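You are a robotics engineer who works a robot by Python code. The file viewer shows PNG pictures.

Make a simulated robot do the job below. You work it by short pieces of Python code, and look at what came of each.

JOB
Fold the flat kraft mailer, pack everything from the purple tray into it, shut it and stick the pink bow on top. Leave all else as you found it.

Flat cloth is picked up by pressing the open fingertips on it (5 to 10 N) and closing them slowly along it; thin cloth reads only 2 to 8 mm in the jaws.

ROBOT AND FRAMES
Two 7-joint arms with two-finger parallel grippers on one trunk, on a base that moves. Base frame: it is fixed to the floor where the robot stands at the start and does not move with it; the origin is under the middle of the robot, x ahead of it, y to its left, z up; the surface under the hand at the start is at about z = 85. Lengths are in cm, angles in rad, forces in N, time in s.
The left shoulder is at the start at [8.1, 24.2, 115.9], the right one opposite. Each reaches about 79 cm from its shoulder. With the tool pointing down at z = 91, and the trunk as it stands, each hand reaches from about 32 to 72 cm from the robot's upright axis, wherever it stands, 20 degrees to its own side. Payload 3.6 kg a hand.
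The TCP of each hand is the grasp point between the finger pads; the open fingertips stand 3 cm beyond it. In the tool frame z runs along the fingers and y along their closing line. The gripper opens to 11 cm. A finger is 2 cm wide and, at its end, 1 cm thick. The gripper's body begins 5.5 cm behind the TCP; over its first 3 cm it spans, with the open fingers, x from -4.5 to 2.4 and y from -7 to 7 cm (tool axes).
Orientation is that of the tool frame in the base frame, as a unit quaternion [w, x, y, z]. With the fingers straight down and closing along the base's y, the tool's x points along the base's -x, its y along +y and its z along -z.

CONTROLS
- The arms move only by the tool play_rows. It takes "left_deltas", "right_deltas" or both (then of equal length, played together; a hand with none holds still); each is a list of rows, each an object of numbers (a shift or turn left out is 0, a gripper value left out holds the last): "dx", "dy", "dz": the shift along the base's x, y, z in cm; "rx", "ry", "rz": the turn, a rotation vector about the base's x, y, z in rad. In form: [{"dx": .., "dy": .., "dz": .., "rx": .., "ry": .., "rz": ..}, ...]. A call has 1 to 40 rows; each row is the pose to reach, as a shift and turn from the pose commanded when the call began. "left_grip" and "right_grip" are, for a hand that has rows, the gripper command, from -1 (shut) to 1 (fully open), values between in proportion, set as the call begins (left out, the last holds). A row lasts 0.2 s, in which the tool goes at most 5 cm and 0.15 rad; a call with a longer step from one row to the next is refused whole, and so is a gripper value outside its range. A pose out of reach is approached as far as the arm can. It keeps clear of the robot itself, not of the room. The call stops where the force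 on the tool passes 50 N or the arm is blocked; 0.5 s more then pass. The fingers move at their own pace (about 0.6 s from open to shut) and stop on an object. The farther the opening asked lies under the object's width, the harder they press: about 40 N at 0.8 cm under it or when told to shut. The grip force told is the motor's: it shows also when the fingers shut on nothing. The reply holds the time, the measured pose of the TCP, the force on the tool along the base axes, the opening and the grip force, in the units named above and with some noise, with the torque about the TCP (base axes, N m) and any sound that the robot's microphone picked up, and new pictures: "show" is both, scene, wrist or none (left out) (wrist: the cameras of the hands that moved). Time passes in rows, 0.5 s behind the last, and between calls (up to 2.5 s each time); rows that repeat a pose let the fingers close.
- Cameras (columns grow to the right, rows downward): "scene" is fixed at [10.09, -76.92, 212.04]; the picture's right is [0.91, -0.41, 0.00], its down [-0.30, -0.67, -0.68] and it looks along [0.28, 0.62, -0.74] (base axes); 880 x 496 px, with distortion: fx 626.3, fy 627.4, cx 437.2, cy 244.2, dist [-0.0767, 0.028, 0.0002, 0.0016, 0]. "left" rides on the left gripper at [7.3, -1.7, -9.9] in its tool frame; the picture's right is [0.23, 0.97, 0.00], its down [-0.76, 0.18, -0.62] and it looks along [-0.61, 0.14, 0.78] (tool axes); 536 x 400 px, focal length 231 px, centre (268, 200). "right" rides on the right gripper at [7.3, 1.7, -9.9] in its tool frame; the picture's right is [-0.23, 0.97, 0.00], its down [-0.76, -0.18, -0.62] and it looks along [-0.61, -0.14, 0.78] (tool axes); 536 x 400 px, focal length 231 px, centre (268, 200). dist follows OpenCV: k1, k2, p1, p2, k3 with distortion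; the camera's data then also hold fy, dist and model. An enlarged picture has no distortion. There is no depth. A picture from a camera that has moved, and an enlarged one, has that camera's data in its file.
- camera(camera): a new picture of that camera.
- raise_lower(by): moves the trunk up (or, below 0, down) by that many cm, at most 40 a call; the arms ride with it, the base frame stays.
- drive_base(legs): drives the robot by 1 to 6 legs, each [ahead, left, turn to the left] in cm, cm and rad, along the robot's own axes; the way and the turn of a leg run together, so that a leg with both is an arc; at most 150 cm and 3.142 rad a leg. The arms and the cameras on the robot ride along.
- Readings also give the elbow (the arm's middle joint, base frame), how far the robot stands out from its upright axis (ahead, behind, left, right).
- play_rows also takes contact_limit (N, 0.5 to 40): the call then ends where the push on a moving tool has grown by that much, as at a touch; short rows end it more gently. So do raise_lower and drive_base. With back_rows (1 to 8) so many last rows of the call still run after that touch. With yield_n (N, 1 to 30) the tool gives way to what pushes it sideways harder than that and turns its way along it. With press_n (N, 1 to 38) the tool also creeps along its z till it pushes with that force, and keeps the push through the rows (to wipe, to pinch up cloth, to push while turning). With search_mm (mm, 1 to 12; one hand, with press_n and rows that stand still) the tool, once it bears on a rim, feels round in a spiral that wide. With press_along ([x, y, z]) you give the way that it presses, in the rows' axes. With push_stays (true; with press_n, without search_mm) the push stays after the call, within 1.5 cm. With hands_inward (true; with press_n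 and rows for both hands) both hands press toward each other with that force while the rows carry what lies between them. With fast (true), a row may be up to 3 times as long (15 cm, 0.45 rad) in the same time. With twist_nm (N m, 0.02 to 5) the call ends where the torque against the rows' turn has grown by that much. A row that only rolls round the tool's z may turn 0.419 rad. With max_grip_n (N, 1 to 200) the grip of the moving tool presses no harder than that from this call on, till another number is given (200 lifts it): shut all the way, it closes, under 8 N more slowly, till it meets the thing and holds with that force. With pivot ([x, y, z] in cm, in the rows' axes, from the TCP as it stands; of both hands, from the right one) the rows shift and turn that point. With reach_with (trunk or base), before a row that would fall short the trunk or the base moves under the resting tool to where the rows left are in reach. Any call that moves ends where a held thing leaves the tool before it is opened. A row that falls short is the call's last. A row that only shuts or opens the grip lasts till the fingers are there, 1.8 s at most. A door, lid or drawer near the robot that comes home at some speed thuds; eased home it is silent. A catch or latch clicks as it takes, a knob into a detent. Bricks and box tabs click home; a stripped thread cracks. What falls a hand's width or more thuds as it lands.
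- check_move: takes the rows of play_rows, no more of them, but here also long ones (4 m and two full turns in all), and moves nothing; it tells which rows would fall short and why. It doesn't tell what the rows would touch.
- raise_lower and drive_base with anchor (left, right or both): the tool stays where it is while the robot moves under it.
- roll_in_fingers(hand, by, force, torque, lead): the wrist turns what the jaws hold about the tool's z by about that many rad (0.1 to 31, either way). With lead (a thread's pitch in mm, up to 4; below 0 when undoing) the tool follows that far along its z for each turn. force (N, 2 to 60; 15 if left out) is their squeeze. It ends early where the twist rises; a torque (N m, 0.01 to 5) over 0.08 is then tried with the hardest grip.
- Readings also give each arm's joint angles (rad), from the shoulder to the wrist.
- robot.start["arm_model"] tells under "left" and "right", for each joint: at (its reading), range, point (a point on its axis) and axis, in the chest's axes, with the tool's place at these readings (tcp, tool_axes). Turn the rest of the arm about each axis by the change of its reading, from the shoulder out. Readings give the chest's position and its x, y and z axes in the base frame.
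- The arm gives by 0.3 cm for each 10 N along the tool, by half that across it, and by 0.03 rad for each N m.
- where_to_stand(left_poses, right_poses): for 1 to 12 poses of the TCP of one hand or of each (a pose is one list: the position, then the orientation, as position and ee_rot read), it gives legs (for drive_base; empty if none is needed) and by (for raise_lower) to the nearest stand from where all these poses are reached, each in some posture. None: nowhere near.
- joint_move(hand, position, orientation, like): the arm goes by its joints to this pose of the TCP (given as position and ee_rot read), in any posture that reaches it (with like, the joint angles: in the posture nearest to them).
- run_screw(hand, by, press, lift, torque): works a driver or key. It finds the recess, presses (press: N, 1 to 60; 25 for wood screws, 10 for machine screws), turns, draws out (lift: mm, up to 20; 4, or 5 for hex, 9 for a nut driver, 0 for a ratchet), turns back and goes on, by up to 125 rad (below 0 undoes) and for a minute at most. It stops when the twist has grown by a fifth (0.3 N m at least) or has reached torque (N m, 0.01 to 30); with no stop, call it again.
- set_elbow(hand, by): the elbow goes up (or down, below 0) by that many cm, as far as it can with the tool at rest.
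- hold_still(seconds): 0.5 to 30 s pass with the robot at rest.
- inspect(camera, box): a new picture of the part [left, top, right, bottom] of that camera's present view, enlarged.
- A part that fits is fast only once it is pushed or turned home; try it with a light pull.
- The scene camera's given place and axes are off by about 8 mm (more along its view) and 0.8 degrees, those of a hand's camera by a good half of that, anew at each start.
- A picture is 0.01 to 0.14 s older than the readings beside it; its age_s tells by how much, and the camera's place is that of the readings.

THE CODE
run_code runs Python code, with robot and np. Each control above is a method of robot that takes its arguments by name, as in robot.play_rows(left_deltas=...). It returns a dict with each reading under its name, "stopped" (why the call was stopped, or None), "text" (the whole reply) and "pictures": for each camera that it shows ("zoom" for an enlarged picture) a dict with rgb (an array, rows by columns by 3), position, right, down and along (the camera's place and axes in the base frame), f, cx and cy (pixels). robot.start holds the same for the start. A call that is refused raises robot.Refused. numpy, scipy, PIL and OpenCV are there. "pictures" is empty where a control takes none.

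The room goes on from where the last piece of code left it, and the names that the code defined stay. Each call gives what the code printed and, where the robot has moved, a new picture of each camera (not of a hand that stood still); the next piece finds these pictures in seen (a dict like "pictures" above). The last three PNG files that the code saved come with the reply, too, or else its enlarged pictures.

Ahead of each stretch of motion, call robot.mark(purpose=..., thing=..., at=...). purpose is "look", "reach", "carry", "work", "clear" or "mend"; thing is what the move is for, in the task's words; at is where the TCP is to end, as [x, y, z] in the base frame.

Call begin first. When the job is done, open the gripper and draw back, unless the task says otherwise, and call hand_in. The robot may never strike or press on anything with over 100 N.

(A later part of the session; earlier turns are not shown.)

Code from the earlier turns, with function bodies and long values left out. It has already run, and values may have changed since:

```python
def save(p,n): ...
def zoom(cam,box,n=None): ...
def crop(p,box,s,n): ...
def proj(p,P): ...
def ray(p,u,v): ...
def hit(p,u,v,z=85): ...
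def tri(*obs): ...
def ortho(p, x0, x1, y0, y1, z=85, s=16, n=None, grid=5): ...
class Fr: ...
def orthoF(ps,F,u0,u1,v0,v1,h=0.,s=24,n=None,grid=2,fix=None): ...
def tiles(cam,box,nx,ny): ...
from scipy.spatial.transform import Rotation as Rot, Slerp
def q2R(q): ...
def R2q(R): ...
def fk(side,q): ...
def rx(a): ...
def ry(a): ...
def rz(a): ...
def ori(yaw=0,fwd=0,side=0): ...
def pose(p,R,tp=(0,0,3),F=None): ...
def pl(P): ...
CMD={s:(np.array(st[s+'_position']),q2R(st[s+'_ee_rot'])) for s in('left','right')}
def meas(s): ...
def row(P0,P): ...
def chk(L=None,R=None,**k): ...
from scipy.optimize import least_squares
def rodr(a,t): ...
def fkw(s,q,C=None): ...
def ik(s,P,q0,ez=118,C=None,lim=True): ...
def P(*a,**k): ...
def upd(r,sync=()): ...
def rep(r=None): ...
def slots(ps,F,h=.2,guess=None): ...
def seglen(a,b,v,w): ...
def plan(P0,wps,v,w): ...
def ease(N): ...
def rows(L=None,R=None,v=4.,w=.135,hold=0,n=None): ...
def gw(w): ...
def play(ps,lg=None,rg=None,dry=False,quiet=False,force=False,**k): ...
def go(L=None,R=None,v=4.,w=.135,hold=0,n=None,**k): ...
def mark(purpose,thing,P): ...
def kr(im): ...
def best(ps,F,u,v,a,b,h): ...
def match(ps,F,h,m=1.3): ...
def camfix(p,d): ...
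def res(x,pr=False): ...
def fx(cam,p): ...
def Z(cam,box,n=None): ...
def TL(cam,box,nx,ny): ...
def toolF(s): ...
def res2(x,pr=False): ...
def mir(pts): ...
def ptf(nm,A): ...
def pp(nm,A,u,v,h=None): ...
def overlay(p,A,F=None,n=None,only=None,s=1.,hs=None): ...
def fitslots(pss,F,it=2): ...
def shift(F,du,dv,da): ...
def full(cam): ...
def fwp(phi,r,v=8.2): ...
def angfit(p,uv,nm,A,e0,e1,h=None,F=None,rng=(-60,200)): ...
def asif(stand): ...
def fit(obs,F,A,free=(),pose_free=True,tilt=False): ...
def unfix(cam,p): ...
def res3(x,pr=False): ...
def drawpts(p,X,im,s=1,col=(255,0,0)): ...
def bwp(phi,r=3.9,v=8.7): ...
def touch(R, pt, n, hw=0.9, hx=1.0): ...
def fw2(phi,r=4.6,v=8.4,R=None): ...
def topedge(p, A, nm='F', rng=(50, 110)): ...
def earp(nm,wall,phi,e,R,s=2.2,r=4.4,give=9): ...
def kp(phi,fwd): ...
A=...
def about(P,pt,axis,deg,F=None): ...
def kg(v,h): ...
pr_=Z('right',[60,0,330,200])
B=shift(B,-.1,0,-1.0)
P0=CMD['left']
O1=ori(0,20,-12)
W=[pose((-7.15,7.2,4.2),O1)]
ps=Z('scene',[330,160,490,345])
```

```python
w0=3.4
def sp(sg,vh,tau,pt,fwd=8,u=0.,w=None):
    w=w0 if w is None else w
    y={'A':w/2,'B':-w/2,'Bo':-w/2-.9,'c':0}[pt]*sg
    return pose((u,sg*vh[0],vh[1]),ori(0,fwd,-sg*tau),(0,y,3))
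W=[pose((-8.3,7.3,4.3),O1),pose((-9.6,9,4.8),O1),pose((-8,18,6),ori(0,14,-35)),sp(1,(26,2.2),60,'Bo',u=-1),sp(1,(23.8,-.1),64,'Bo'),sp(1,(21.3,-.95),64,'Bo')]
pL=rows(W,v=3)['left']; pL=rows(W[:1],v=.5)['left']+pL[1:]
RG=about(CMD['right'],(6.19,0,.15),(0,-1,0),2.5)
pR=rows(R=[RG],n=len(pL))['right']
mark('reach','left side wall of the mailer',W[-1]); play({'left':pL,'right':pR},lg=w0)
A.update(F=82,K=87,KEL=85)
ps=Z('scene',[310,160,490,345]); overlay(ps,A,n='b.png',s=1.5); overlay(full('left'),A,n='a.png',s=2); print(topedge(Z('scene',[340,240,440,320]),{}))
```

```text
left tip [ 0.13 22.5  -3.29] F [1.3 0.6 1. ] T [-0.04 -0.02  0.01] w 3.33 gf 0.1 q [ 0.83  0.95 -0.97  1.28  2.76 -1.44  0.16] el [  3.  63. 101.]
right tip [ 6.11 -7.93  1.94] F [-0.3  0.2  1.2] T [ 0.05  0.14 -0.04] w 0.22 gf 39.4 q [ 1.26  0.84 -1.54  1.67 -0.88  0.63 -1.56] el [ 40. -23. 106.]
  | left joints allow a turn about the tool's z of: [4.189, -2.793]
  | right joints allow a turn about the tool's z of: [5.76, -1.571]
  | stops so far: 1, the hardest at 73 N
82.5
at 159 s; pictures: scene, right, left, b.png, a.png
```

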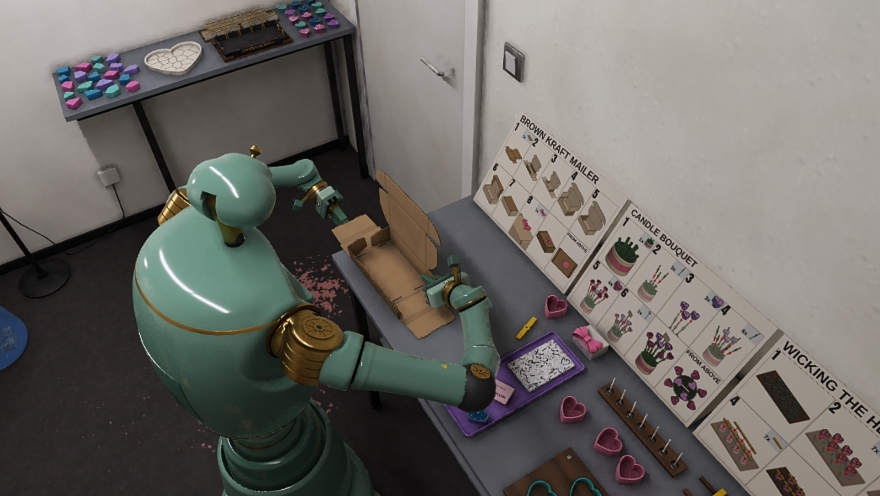

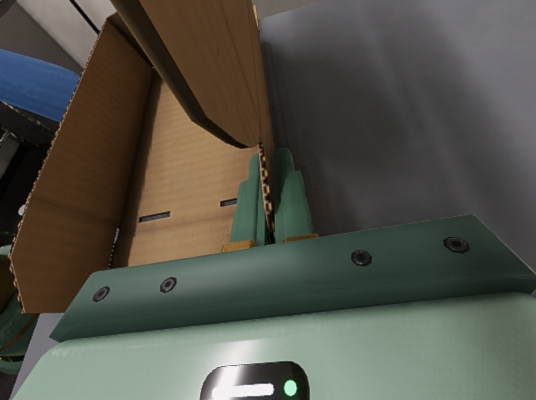

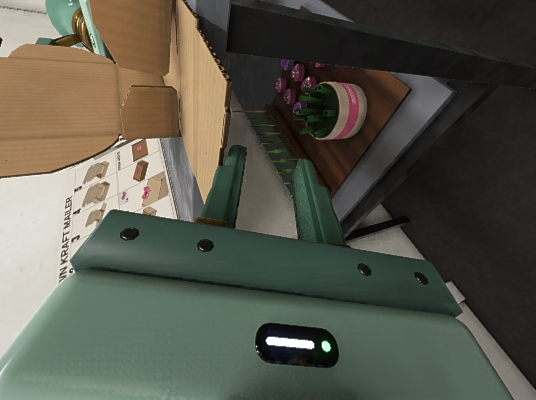

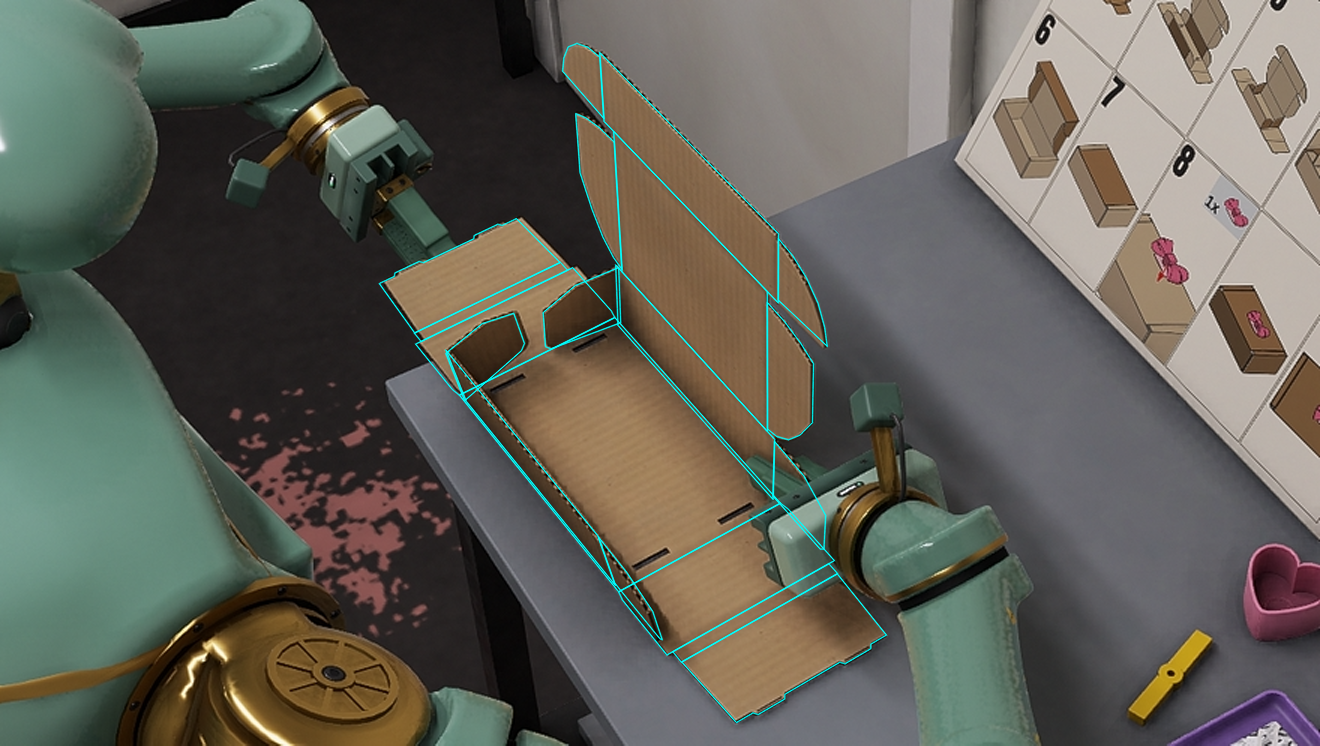

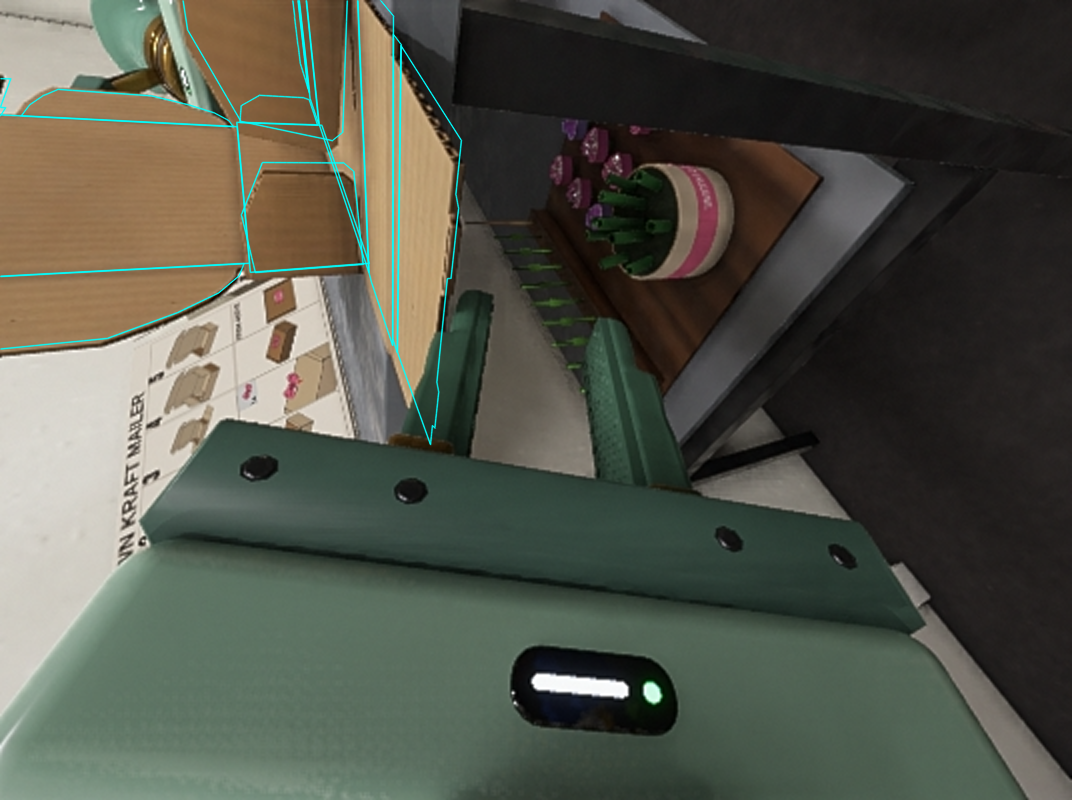

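```python
def ow(t,r=5.15):
    a=np.radians(t); return (10.2+r*np.cos(a)+.15*np.sin(a),.15+r*np.sin(a)-.15*np.cos(a))
def stage12(sg):
    return [sp(sg,q,t,'Bo') for q,t in(((21.2,.6),64),((20.75,2.65),65),((19.07,5.4),67),((16.68,7.27),69),((14.5,7.98),70))]+[sp(sg,ow(a),t,'A') for a,t in((50,70),(60,65),(70,58),(80,50),(88.5,42))]
W=stage12(1)
mark('work','left side wall of the mailer',W[-1]); go(W,v=1.1,w=.1,hold=2,contact_limit=10)
A.update(OL=89,SL=28,IL=25,FEL=86,KEL=87)
ps=Z('scene',[310,160,490,345]); overlay(ps,A,n='b.png',s=1.5); overlay(full('left'),A,n='a.png',s=2);
```

```text
left tip [0.13 9.5  6.48] F [-1.7  4.6  1.9] T [ 0.01  0.04 -0.11] w 3.34 gf 0.0 q [ 1.16  0.91 -1.1   1.92  2.04 -1.27  1.08] el [  8.  64. 105.]
right tip [ 6.21 -8.13  2.11] F [ 0.7 -5.1 -0.1] T [0.27 0.17 0.16] w 0.22 gf 39.7 q [ 1.26  0.85 -1.54  1.67 -0.88  0.64 -1.57] el [ 40. -23. 106.]
  | left joints allow a turn about the tool's z of: [4.363, -2.094]
  | stops so far: 1, the hardest at 73 N
at 168 s; pictures: scene, left, b.png, a.png
```

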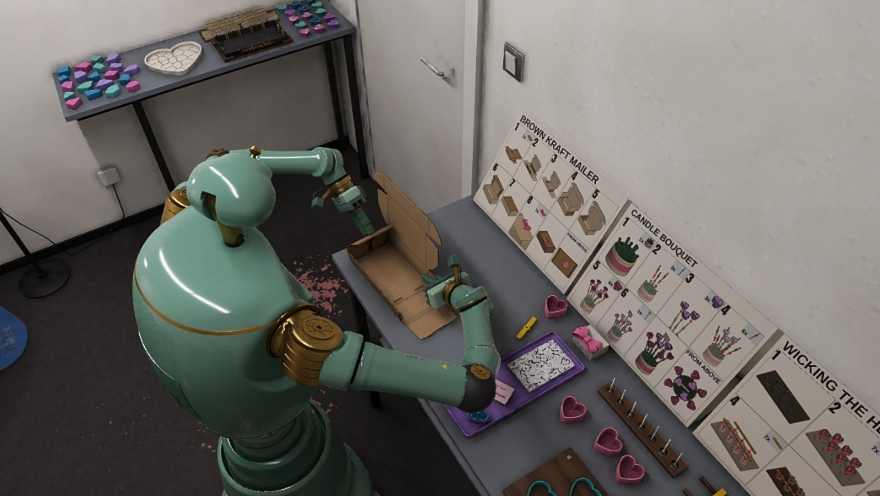

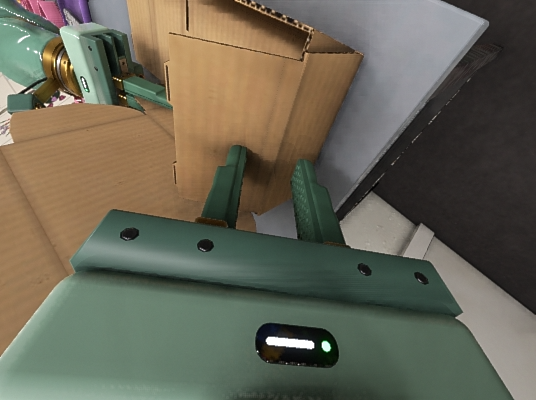

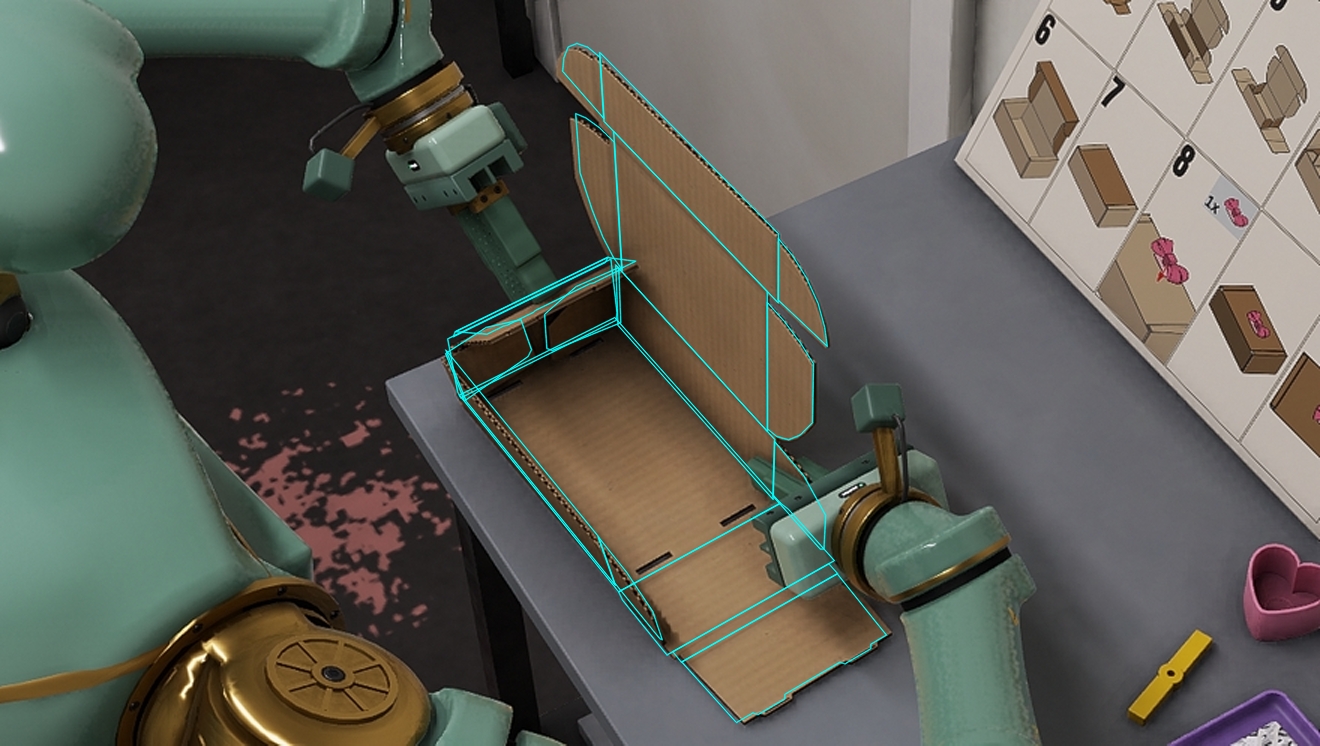

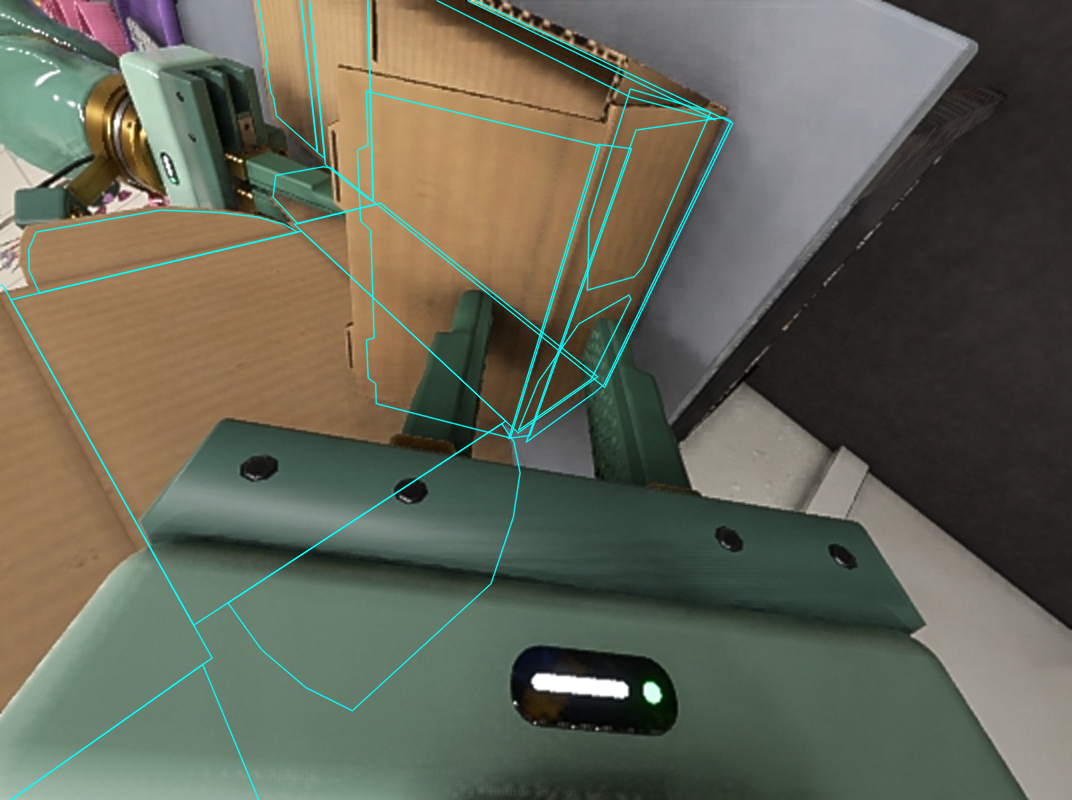

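```python
def shift6(F,x):
    G=Fr(0,0,0); G.o=F.w(x[:3]); G.R=F.R@Rot.from_rotvec(np.radians(x[3:6])).as_matrix(); G.a=np.arctan2(G.R[1,0],G.R[0,0]); return G
def fit6(obs,F,A,free=(),pri=(1,1,.3,1,.5,3)):
    def mk(x):
        A2=dict(A)
        for i,k in enumerate(free): A2[k]=x[6+i]
        return shift6(F,x[:6]),A2
    def f(x):
        F2,A2=mk(x); o=[]
        for ob in obs:
            p,uv,nm,pt=ob[:4]
            if len(ob)==4:
                X=F2.w(pp(nm,A2,*pt)); o+=list((proj(p,X)-np.array(uv))/p['f']*((X-p['position'])@p['along']))
            else:
                a0=F2.w(pp(nm,A2,*pt)); a1=F2.w(pp(nm,A2,*ob[4])); n=np.cross(ray(p,*uv),a1-a0); o.append((a0-p['position'])@n/np.linalg.norm(n))
        return np.r_[o,.06*x[:6]/np.array(pri),1e-3*(x[6:]-x0[6:])]
    x0=np.r_[np.zeros(6),[A.get(k,0) for k in free]].astype(float)
    r=least_squares(f,x0); F2,A2=mk(r.x)
    print('res',np.round(r.fun[:-len(x0)],2),'\nshift',r.x[:6].round(2),{k:round(float(A2[k]),1) for k in free}); return F2,A2
pl_=Z('left',[150,0,390,180]); crop(pl_,(0,0,536,400),2,'a.png')
ps=Z('scene',[340,215,460,345]); crop(ps,(200,0,700,497),2.4,'b.png'); pr_=Z('right',[0,0,300,330]); crop(pr_,(0,0,536,400),2,'c.png')
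```

```text
at 168 s; pictures: a.png, b.png, c.png
```

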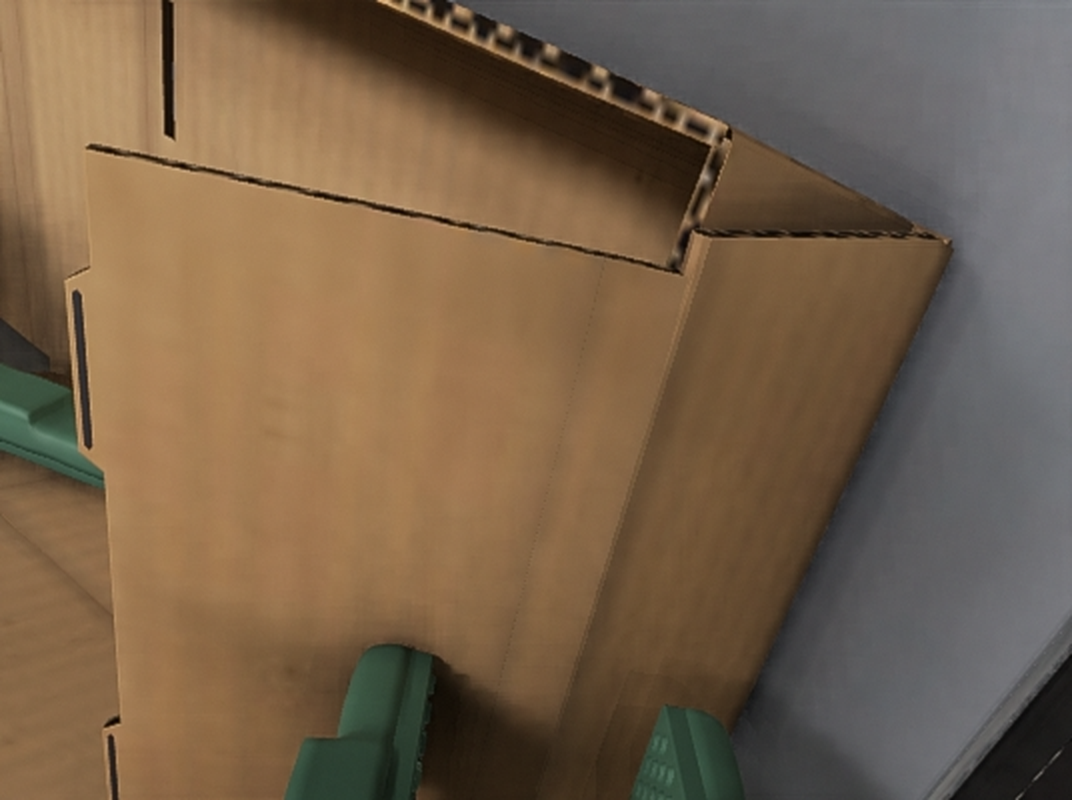

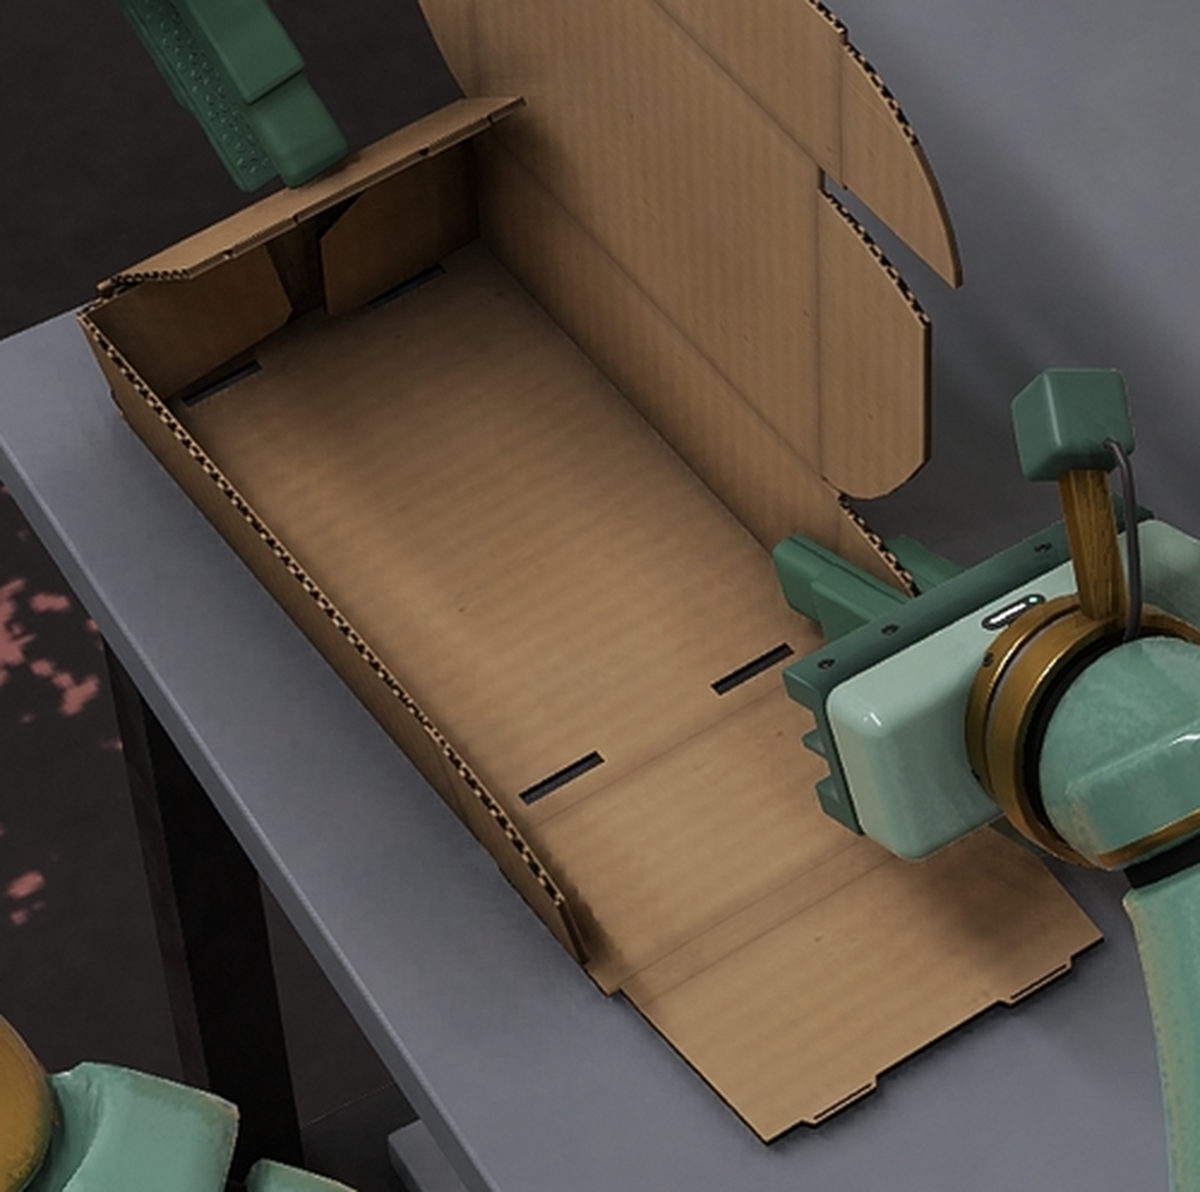

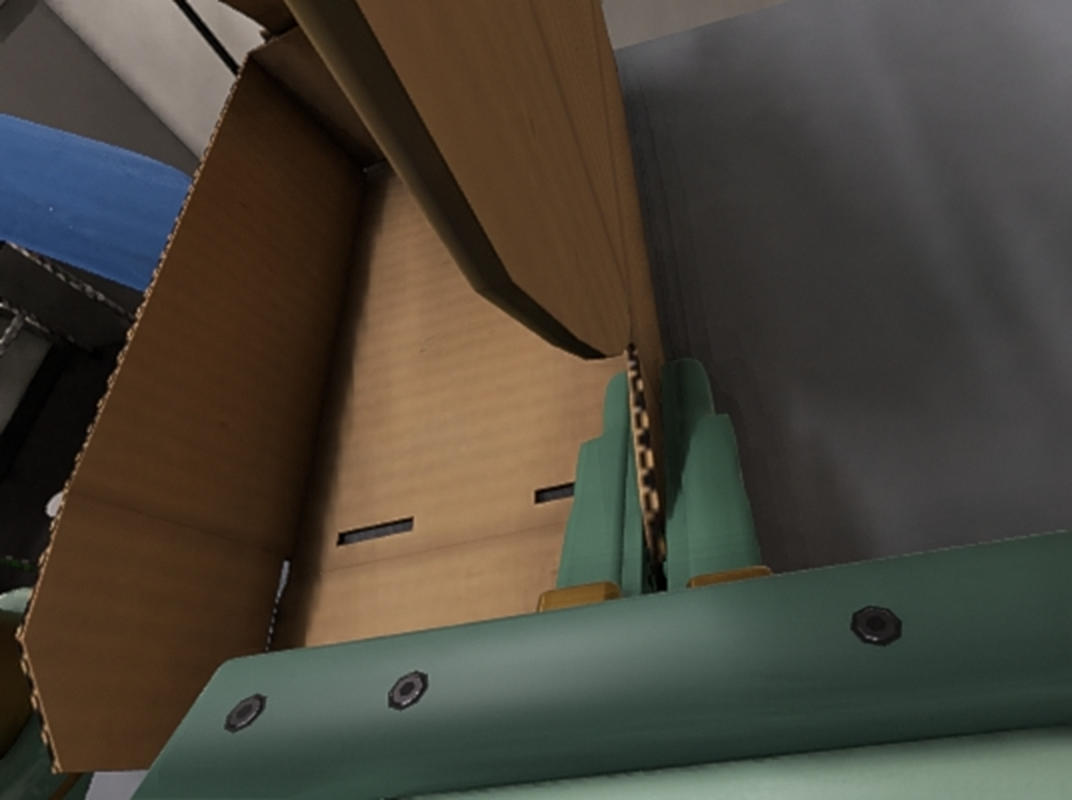

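```python
def S_(x,y): return (200+x/2.4,y/2.4)
def H_(x,y): return (x/2,y/2)
obs=[(pl_,H_(88,151),'IL',(-5.6,22.72,0)),(pl_,H_(682,275),'SL',(-5.9,16.08,0)),(pl_,H_(708,238),'OL',(-6.33,16.08,0)),(pl_,H_(951,244),'OL',(-6.25,10.25,0)),(pl_,H_(727,133),'F',(-11.85,9.56,.15)),(pl_,H_(169,138),'base',(-1.97,-9.2,.3)),
(ps,S_(562,778),'base',(-3.255,-9.2,.3)),(ps,S_(753,669),'base',(3.255,-9.2,.3)),(ps,S_(222,384),'base',(-3.255,9.2,.3)),(ps,S_(80,315),'F',(-11.85,9.56,.15)),(ps,S_(524,99),'IL',(5.6,22.72,0)),(ps,S_(840,497),'K',(12,-9.56,.3)),(ps,S_(322,237),'KEL',(10.2,15.3,.3)),(ps,S_(268,248),'FEL',(-10.2,15.3,.3),(-6.9,15.3,.3)),(pr_,H_(375,531),'base',(-3.255,-9.2,.3))]
G,A=fit6(obs,B,A,['OL','SL','IL','F','K','KEL','FEL'])
```

```text
res [-0.01  0.01  0.06  0.04 -0.05 -0.02  0.09 -0.02  0.    0.04 -0.09 -0.07
 -0.01 -0.03  0.01 -0.04 -0.02 -0.01 -0.09 -0.08  0.03 -0.01 -0.    0.
  0.   -0.    0.02  0.14  0.2 ] 
shift [-0.04 -0.38  0.1  -0.36 -0.4   0.93] {'OL': 95.2, 'SL': 15.9, 'IL': 31.9, 'F': 79.9, 'K': 88.0, 'KEL': 94.0, 'FEL': 102.4}
at 168 s; pictures: none, as the robot has not moved
```

```python
B=shift(B,-.04,-.28,.6)
W=[sp(1,(10.45,5.25),t,'A') for t in(36,27,18,9)]+[sp(1,(10.45,5.1),2,'A'),sp(1,(10.45,4.2),0,'A')]
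mark('work','left side wall of the mailer',W[-1]); go(W,v=.6,w=.07,hold=2,contact_limit=12)
A.update(OL=90,SL=80,IL=50,FEL=92,KEL=90)
ps=Z('scene',[340,215,460,345]); crop(ps,(200,0,700,497),2.2,'b.png'); pl_=Z('left',[150,0,390,230]); overlay(pl_,A,n='a.png',s=2,hs=((0,(0,255,255)),),only=['OL','SL','IL','F','base']);
```

```text
left tip [0.1  8.77 4.29] F [-0.3 -1.7  2.6] T [-0.09  0.03 -0.03] w 3.39 gf 0.0 q [ 1.57  0.57 -1.53  1.95  1.87 -1.86  1.83] el [ 19.  59. 111.]
right tip [ 6.13 -7.67  1.92] F [-0.5 -0.4 -0.8] T [-0.06  0.16  0.16] w 0.22 gf 40.2 q [ 1.27  0.84 -1.55  1.67 -0.89  0.63 -1.56] el [ 40. -23. 105.]
  | left joints allow a turn about the tool's z of: [5.236, -1.222]
  | stops so far: 1, the hardest at 73 N
at 171 s; pictures: scene, left, b.png, a.png
```

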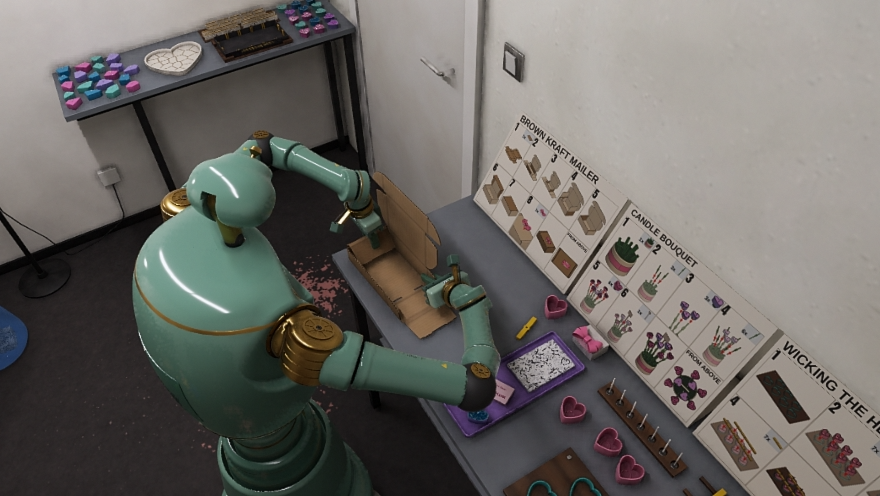

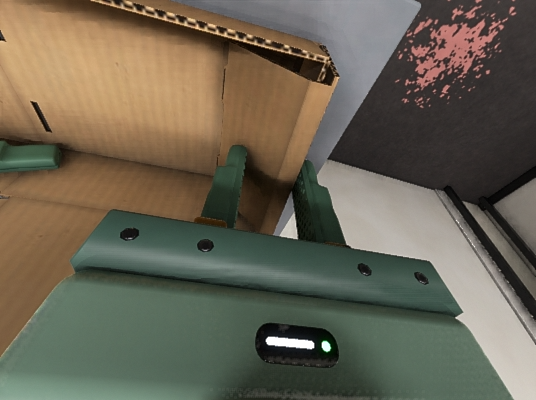

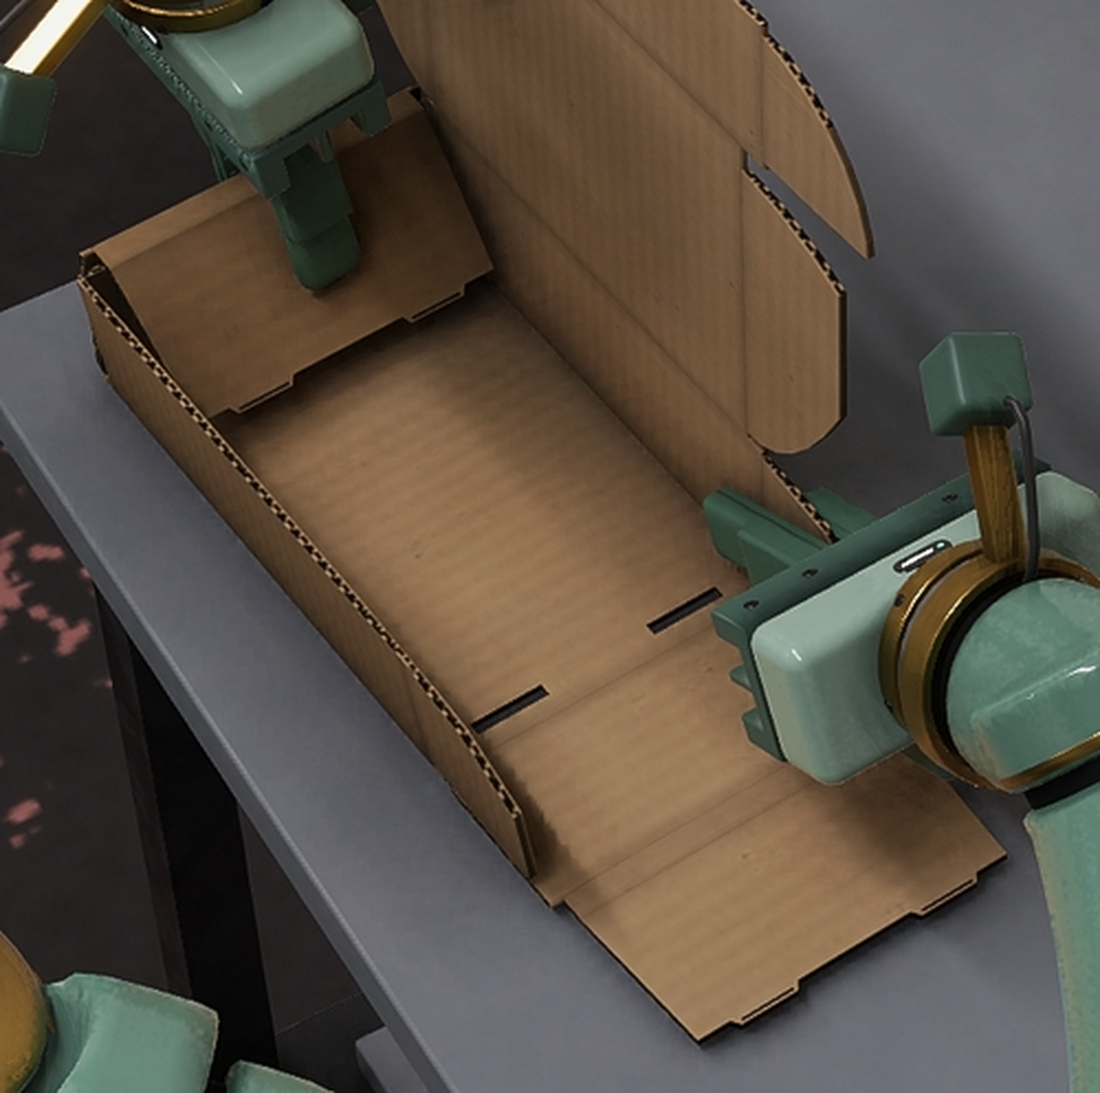

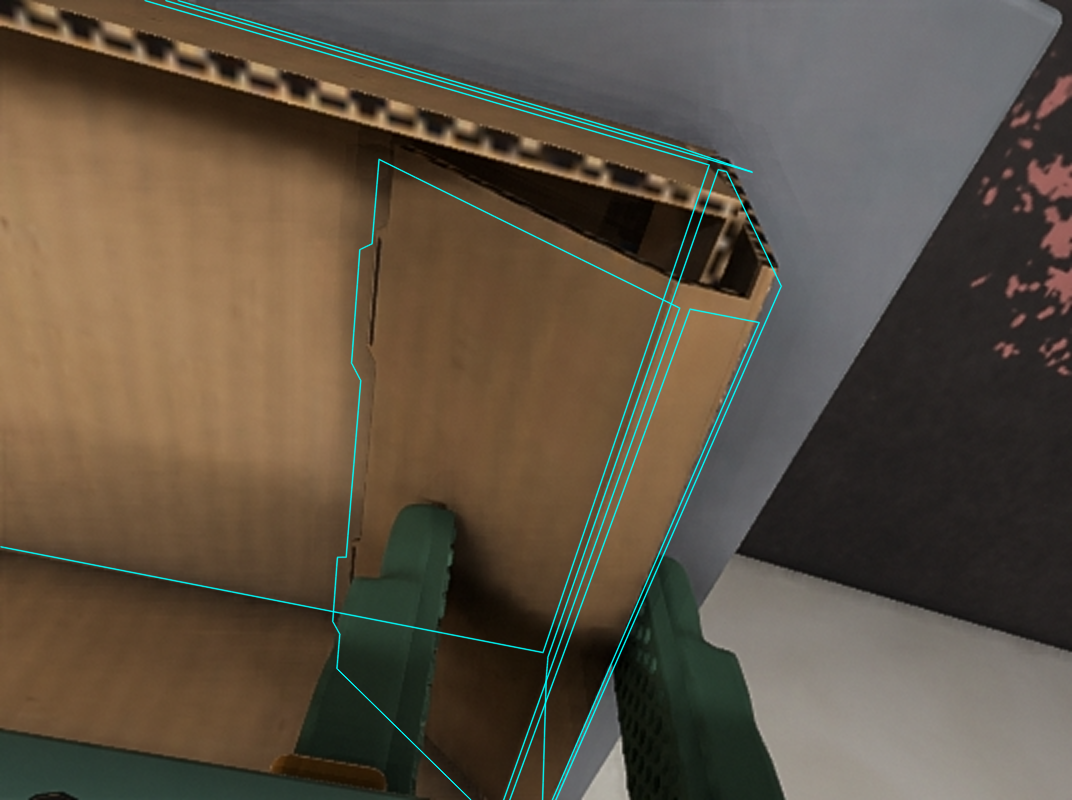

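```python
B=shift(B,-.1,.25,0)
W=[sp(1,(8.8,3.2),0,'c'),sp(1,(9.25,2.3),0,'c'),sp(1,(9.7,1.7),0,'c')]
mark('work','left side wall of the mailer',W[-1]); go(W,v=.6,hold=1,contact_limit=14)
play({'left':[CMD['left']]*4},lg=0,max_grip_n=18)
A.update(OL=90,SL=90,IL=90,F=86)
ps=Z('scene',[340,215,460,345]); crop(ps,(200,0,700,497),2.2,'b.png'); pl_=Z('left',[200,0,390,200]); crop(pl_,(0,0,536,400),2,'a.png');
```

```text
left tip [0.21 9.54 2.04] F [ 1.3 -5.8  9.6] T [-0.33  0.05  0.03] w 3.45 gf 3.0 q [ 1.51  0.61 -1.53  1.95  1.8  -1.81  1.78] el [ 18.  59. 110.]
right tip [ 6.18 -7.88  1.89] F [-1.6  2.4 -1.3] T [-0.06  0.21  0.13] w 0.22 gf 39.7 q [ 1.27  0.84 -1.55  1.67 -0.89  0.63 -1.55] el [ 40. -23. 106.]
  | left joints allow a turn about the tool's z of: [4.887, -1.222]
  | stops so far: 1, the hardest at 73 N
left tip [0.13 9.63 2.03] F [ 2.2 -6.5 10.5] T [-0.73  0.05 -0.03] w 2.29 gf 14.7 q [ 1.5   0.62 -1.52  1.96  1.79 -1.8   1.77] el [ 17.  59. 110.]
right tip [ 5.93 -7.62  1.86] F [-3.5  7.  -2.7] T [-0.15  0.2   0.11] w 0.22 gf 40.1 q [ 1.26  0.84 -1.54  1.67 -0.88  0.63 -1.55] el [ 40. -23. 106.]
  | left joints allow a turn about the tool's z of: [4.887, -1.222]
  | stops so far: 1, the hardest at 73 N
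at 175 s; pictures: scene, left, b.png, a.png
```

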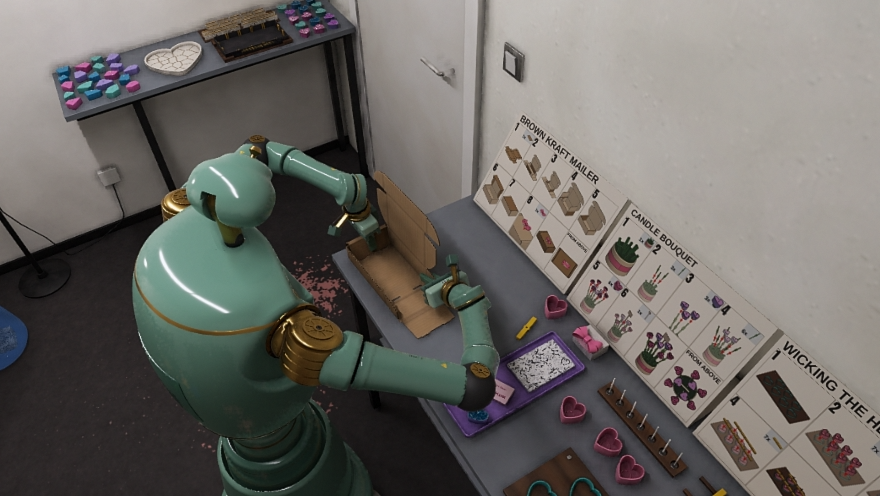

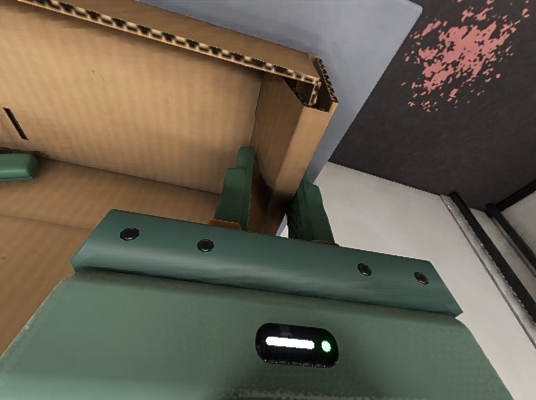

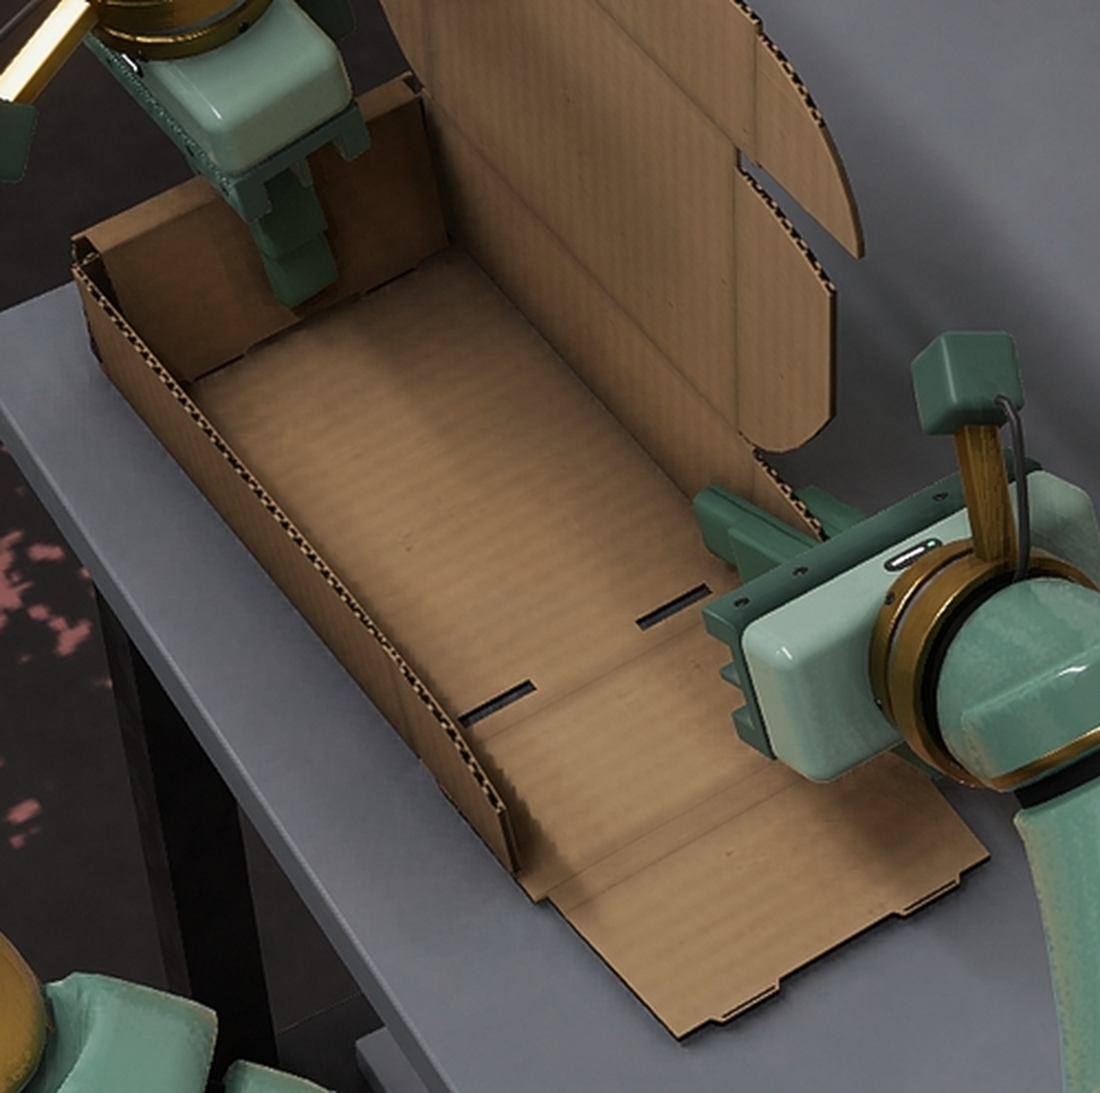

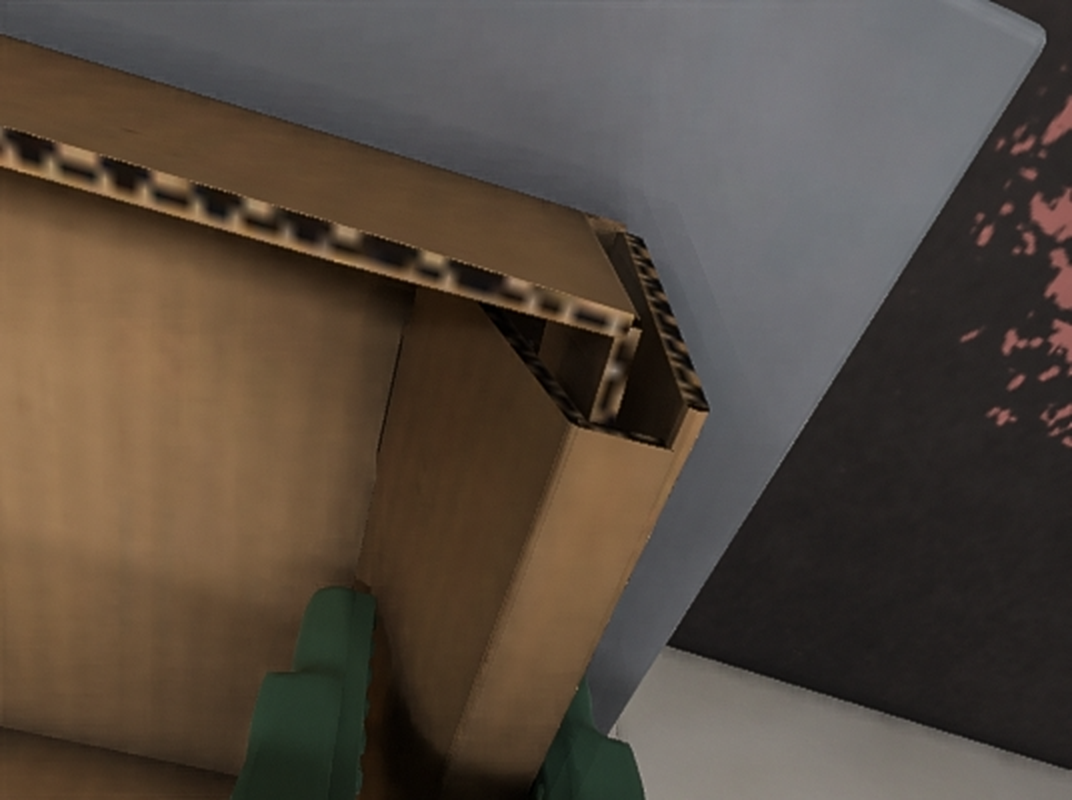

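```python
P0=CMD['left']
W=[(P0[0]+[0,0,.55],P0[1])]
mark('work','left side wall of the mailer',W[-1]); go(W,v=.15,hold=4,lg=0,max_grip_n=20)
ps=Z('scene',[340,215,460,345]); crop(ps,(200,0,700,497),2.2,'b.png'); pl_=Z('left',[200,0,390,200]); crop(pl_,(0,0,536,400),2,'a.png');
```

```text
left tip [0.29 9.78 2.37] F [-0.2 -2.3  2.5] T [-0.08 -0.08 -0.01] w 1.22 gf 17.8 q [ 1.52  0.61 -1.53  1.95  1.81 -1.82  1.79] el [ 18.  59. 110.]
right tip [ 6.22 -7.81  2.02] F [-1.4  1.2  0.1] T [0.08 0.22 0.17] w 0.22 gf 40.0 q [ 1.26  0.84 -1.54  1.67 -0.88  0.63 -1.56] el [ 40. -23. 106.]
  | left joints allow a turn about the tool's z of: [4.887, -1.222]
  | stops so far: 1, the hardest at 73 N
at 177 s; pictures: scene, left, b.png, a.png
```

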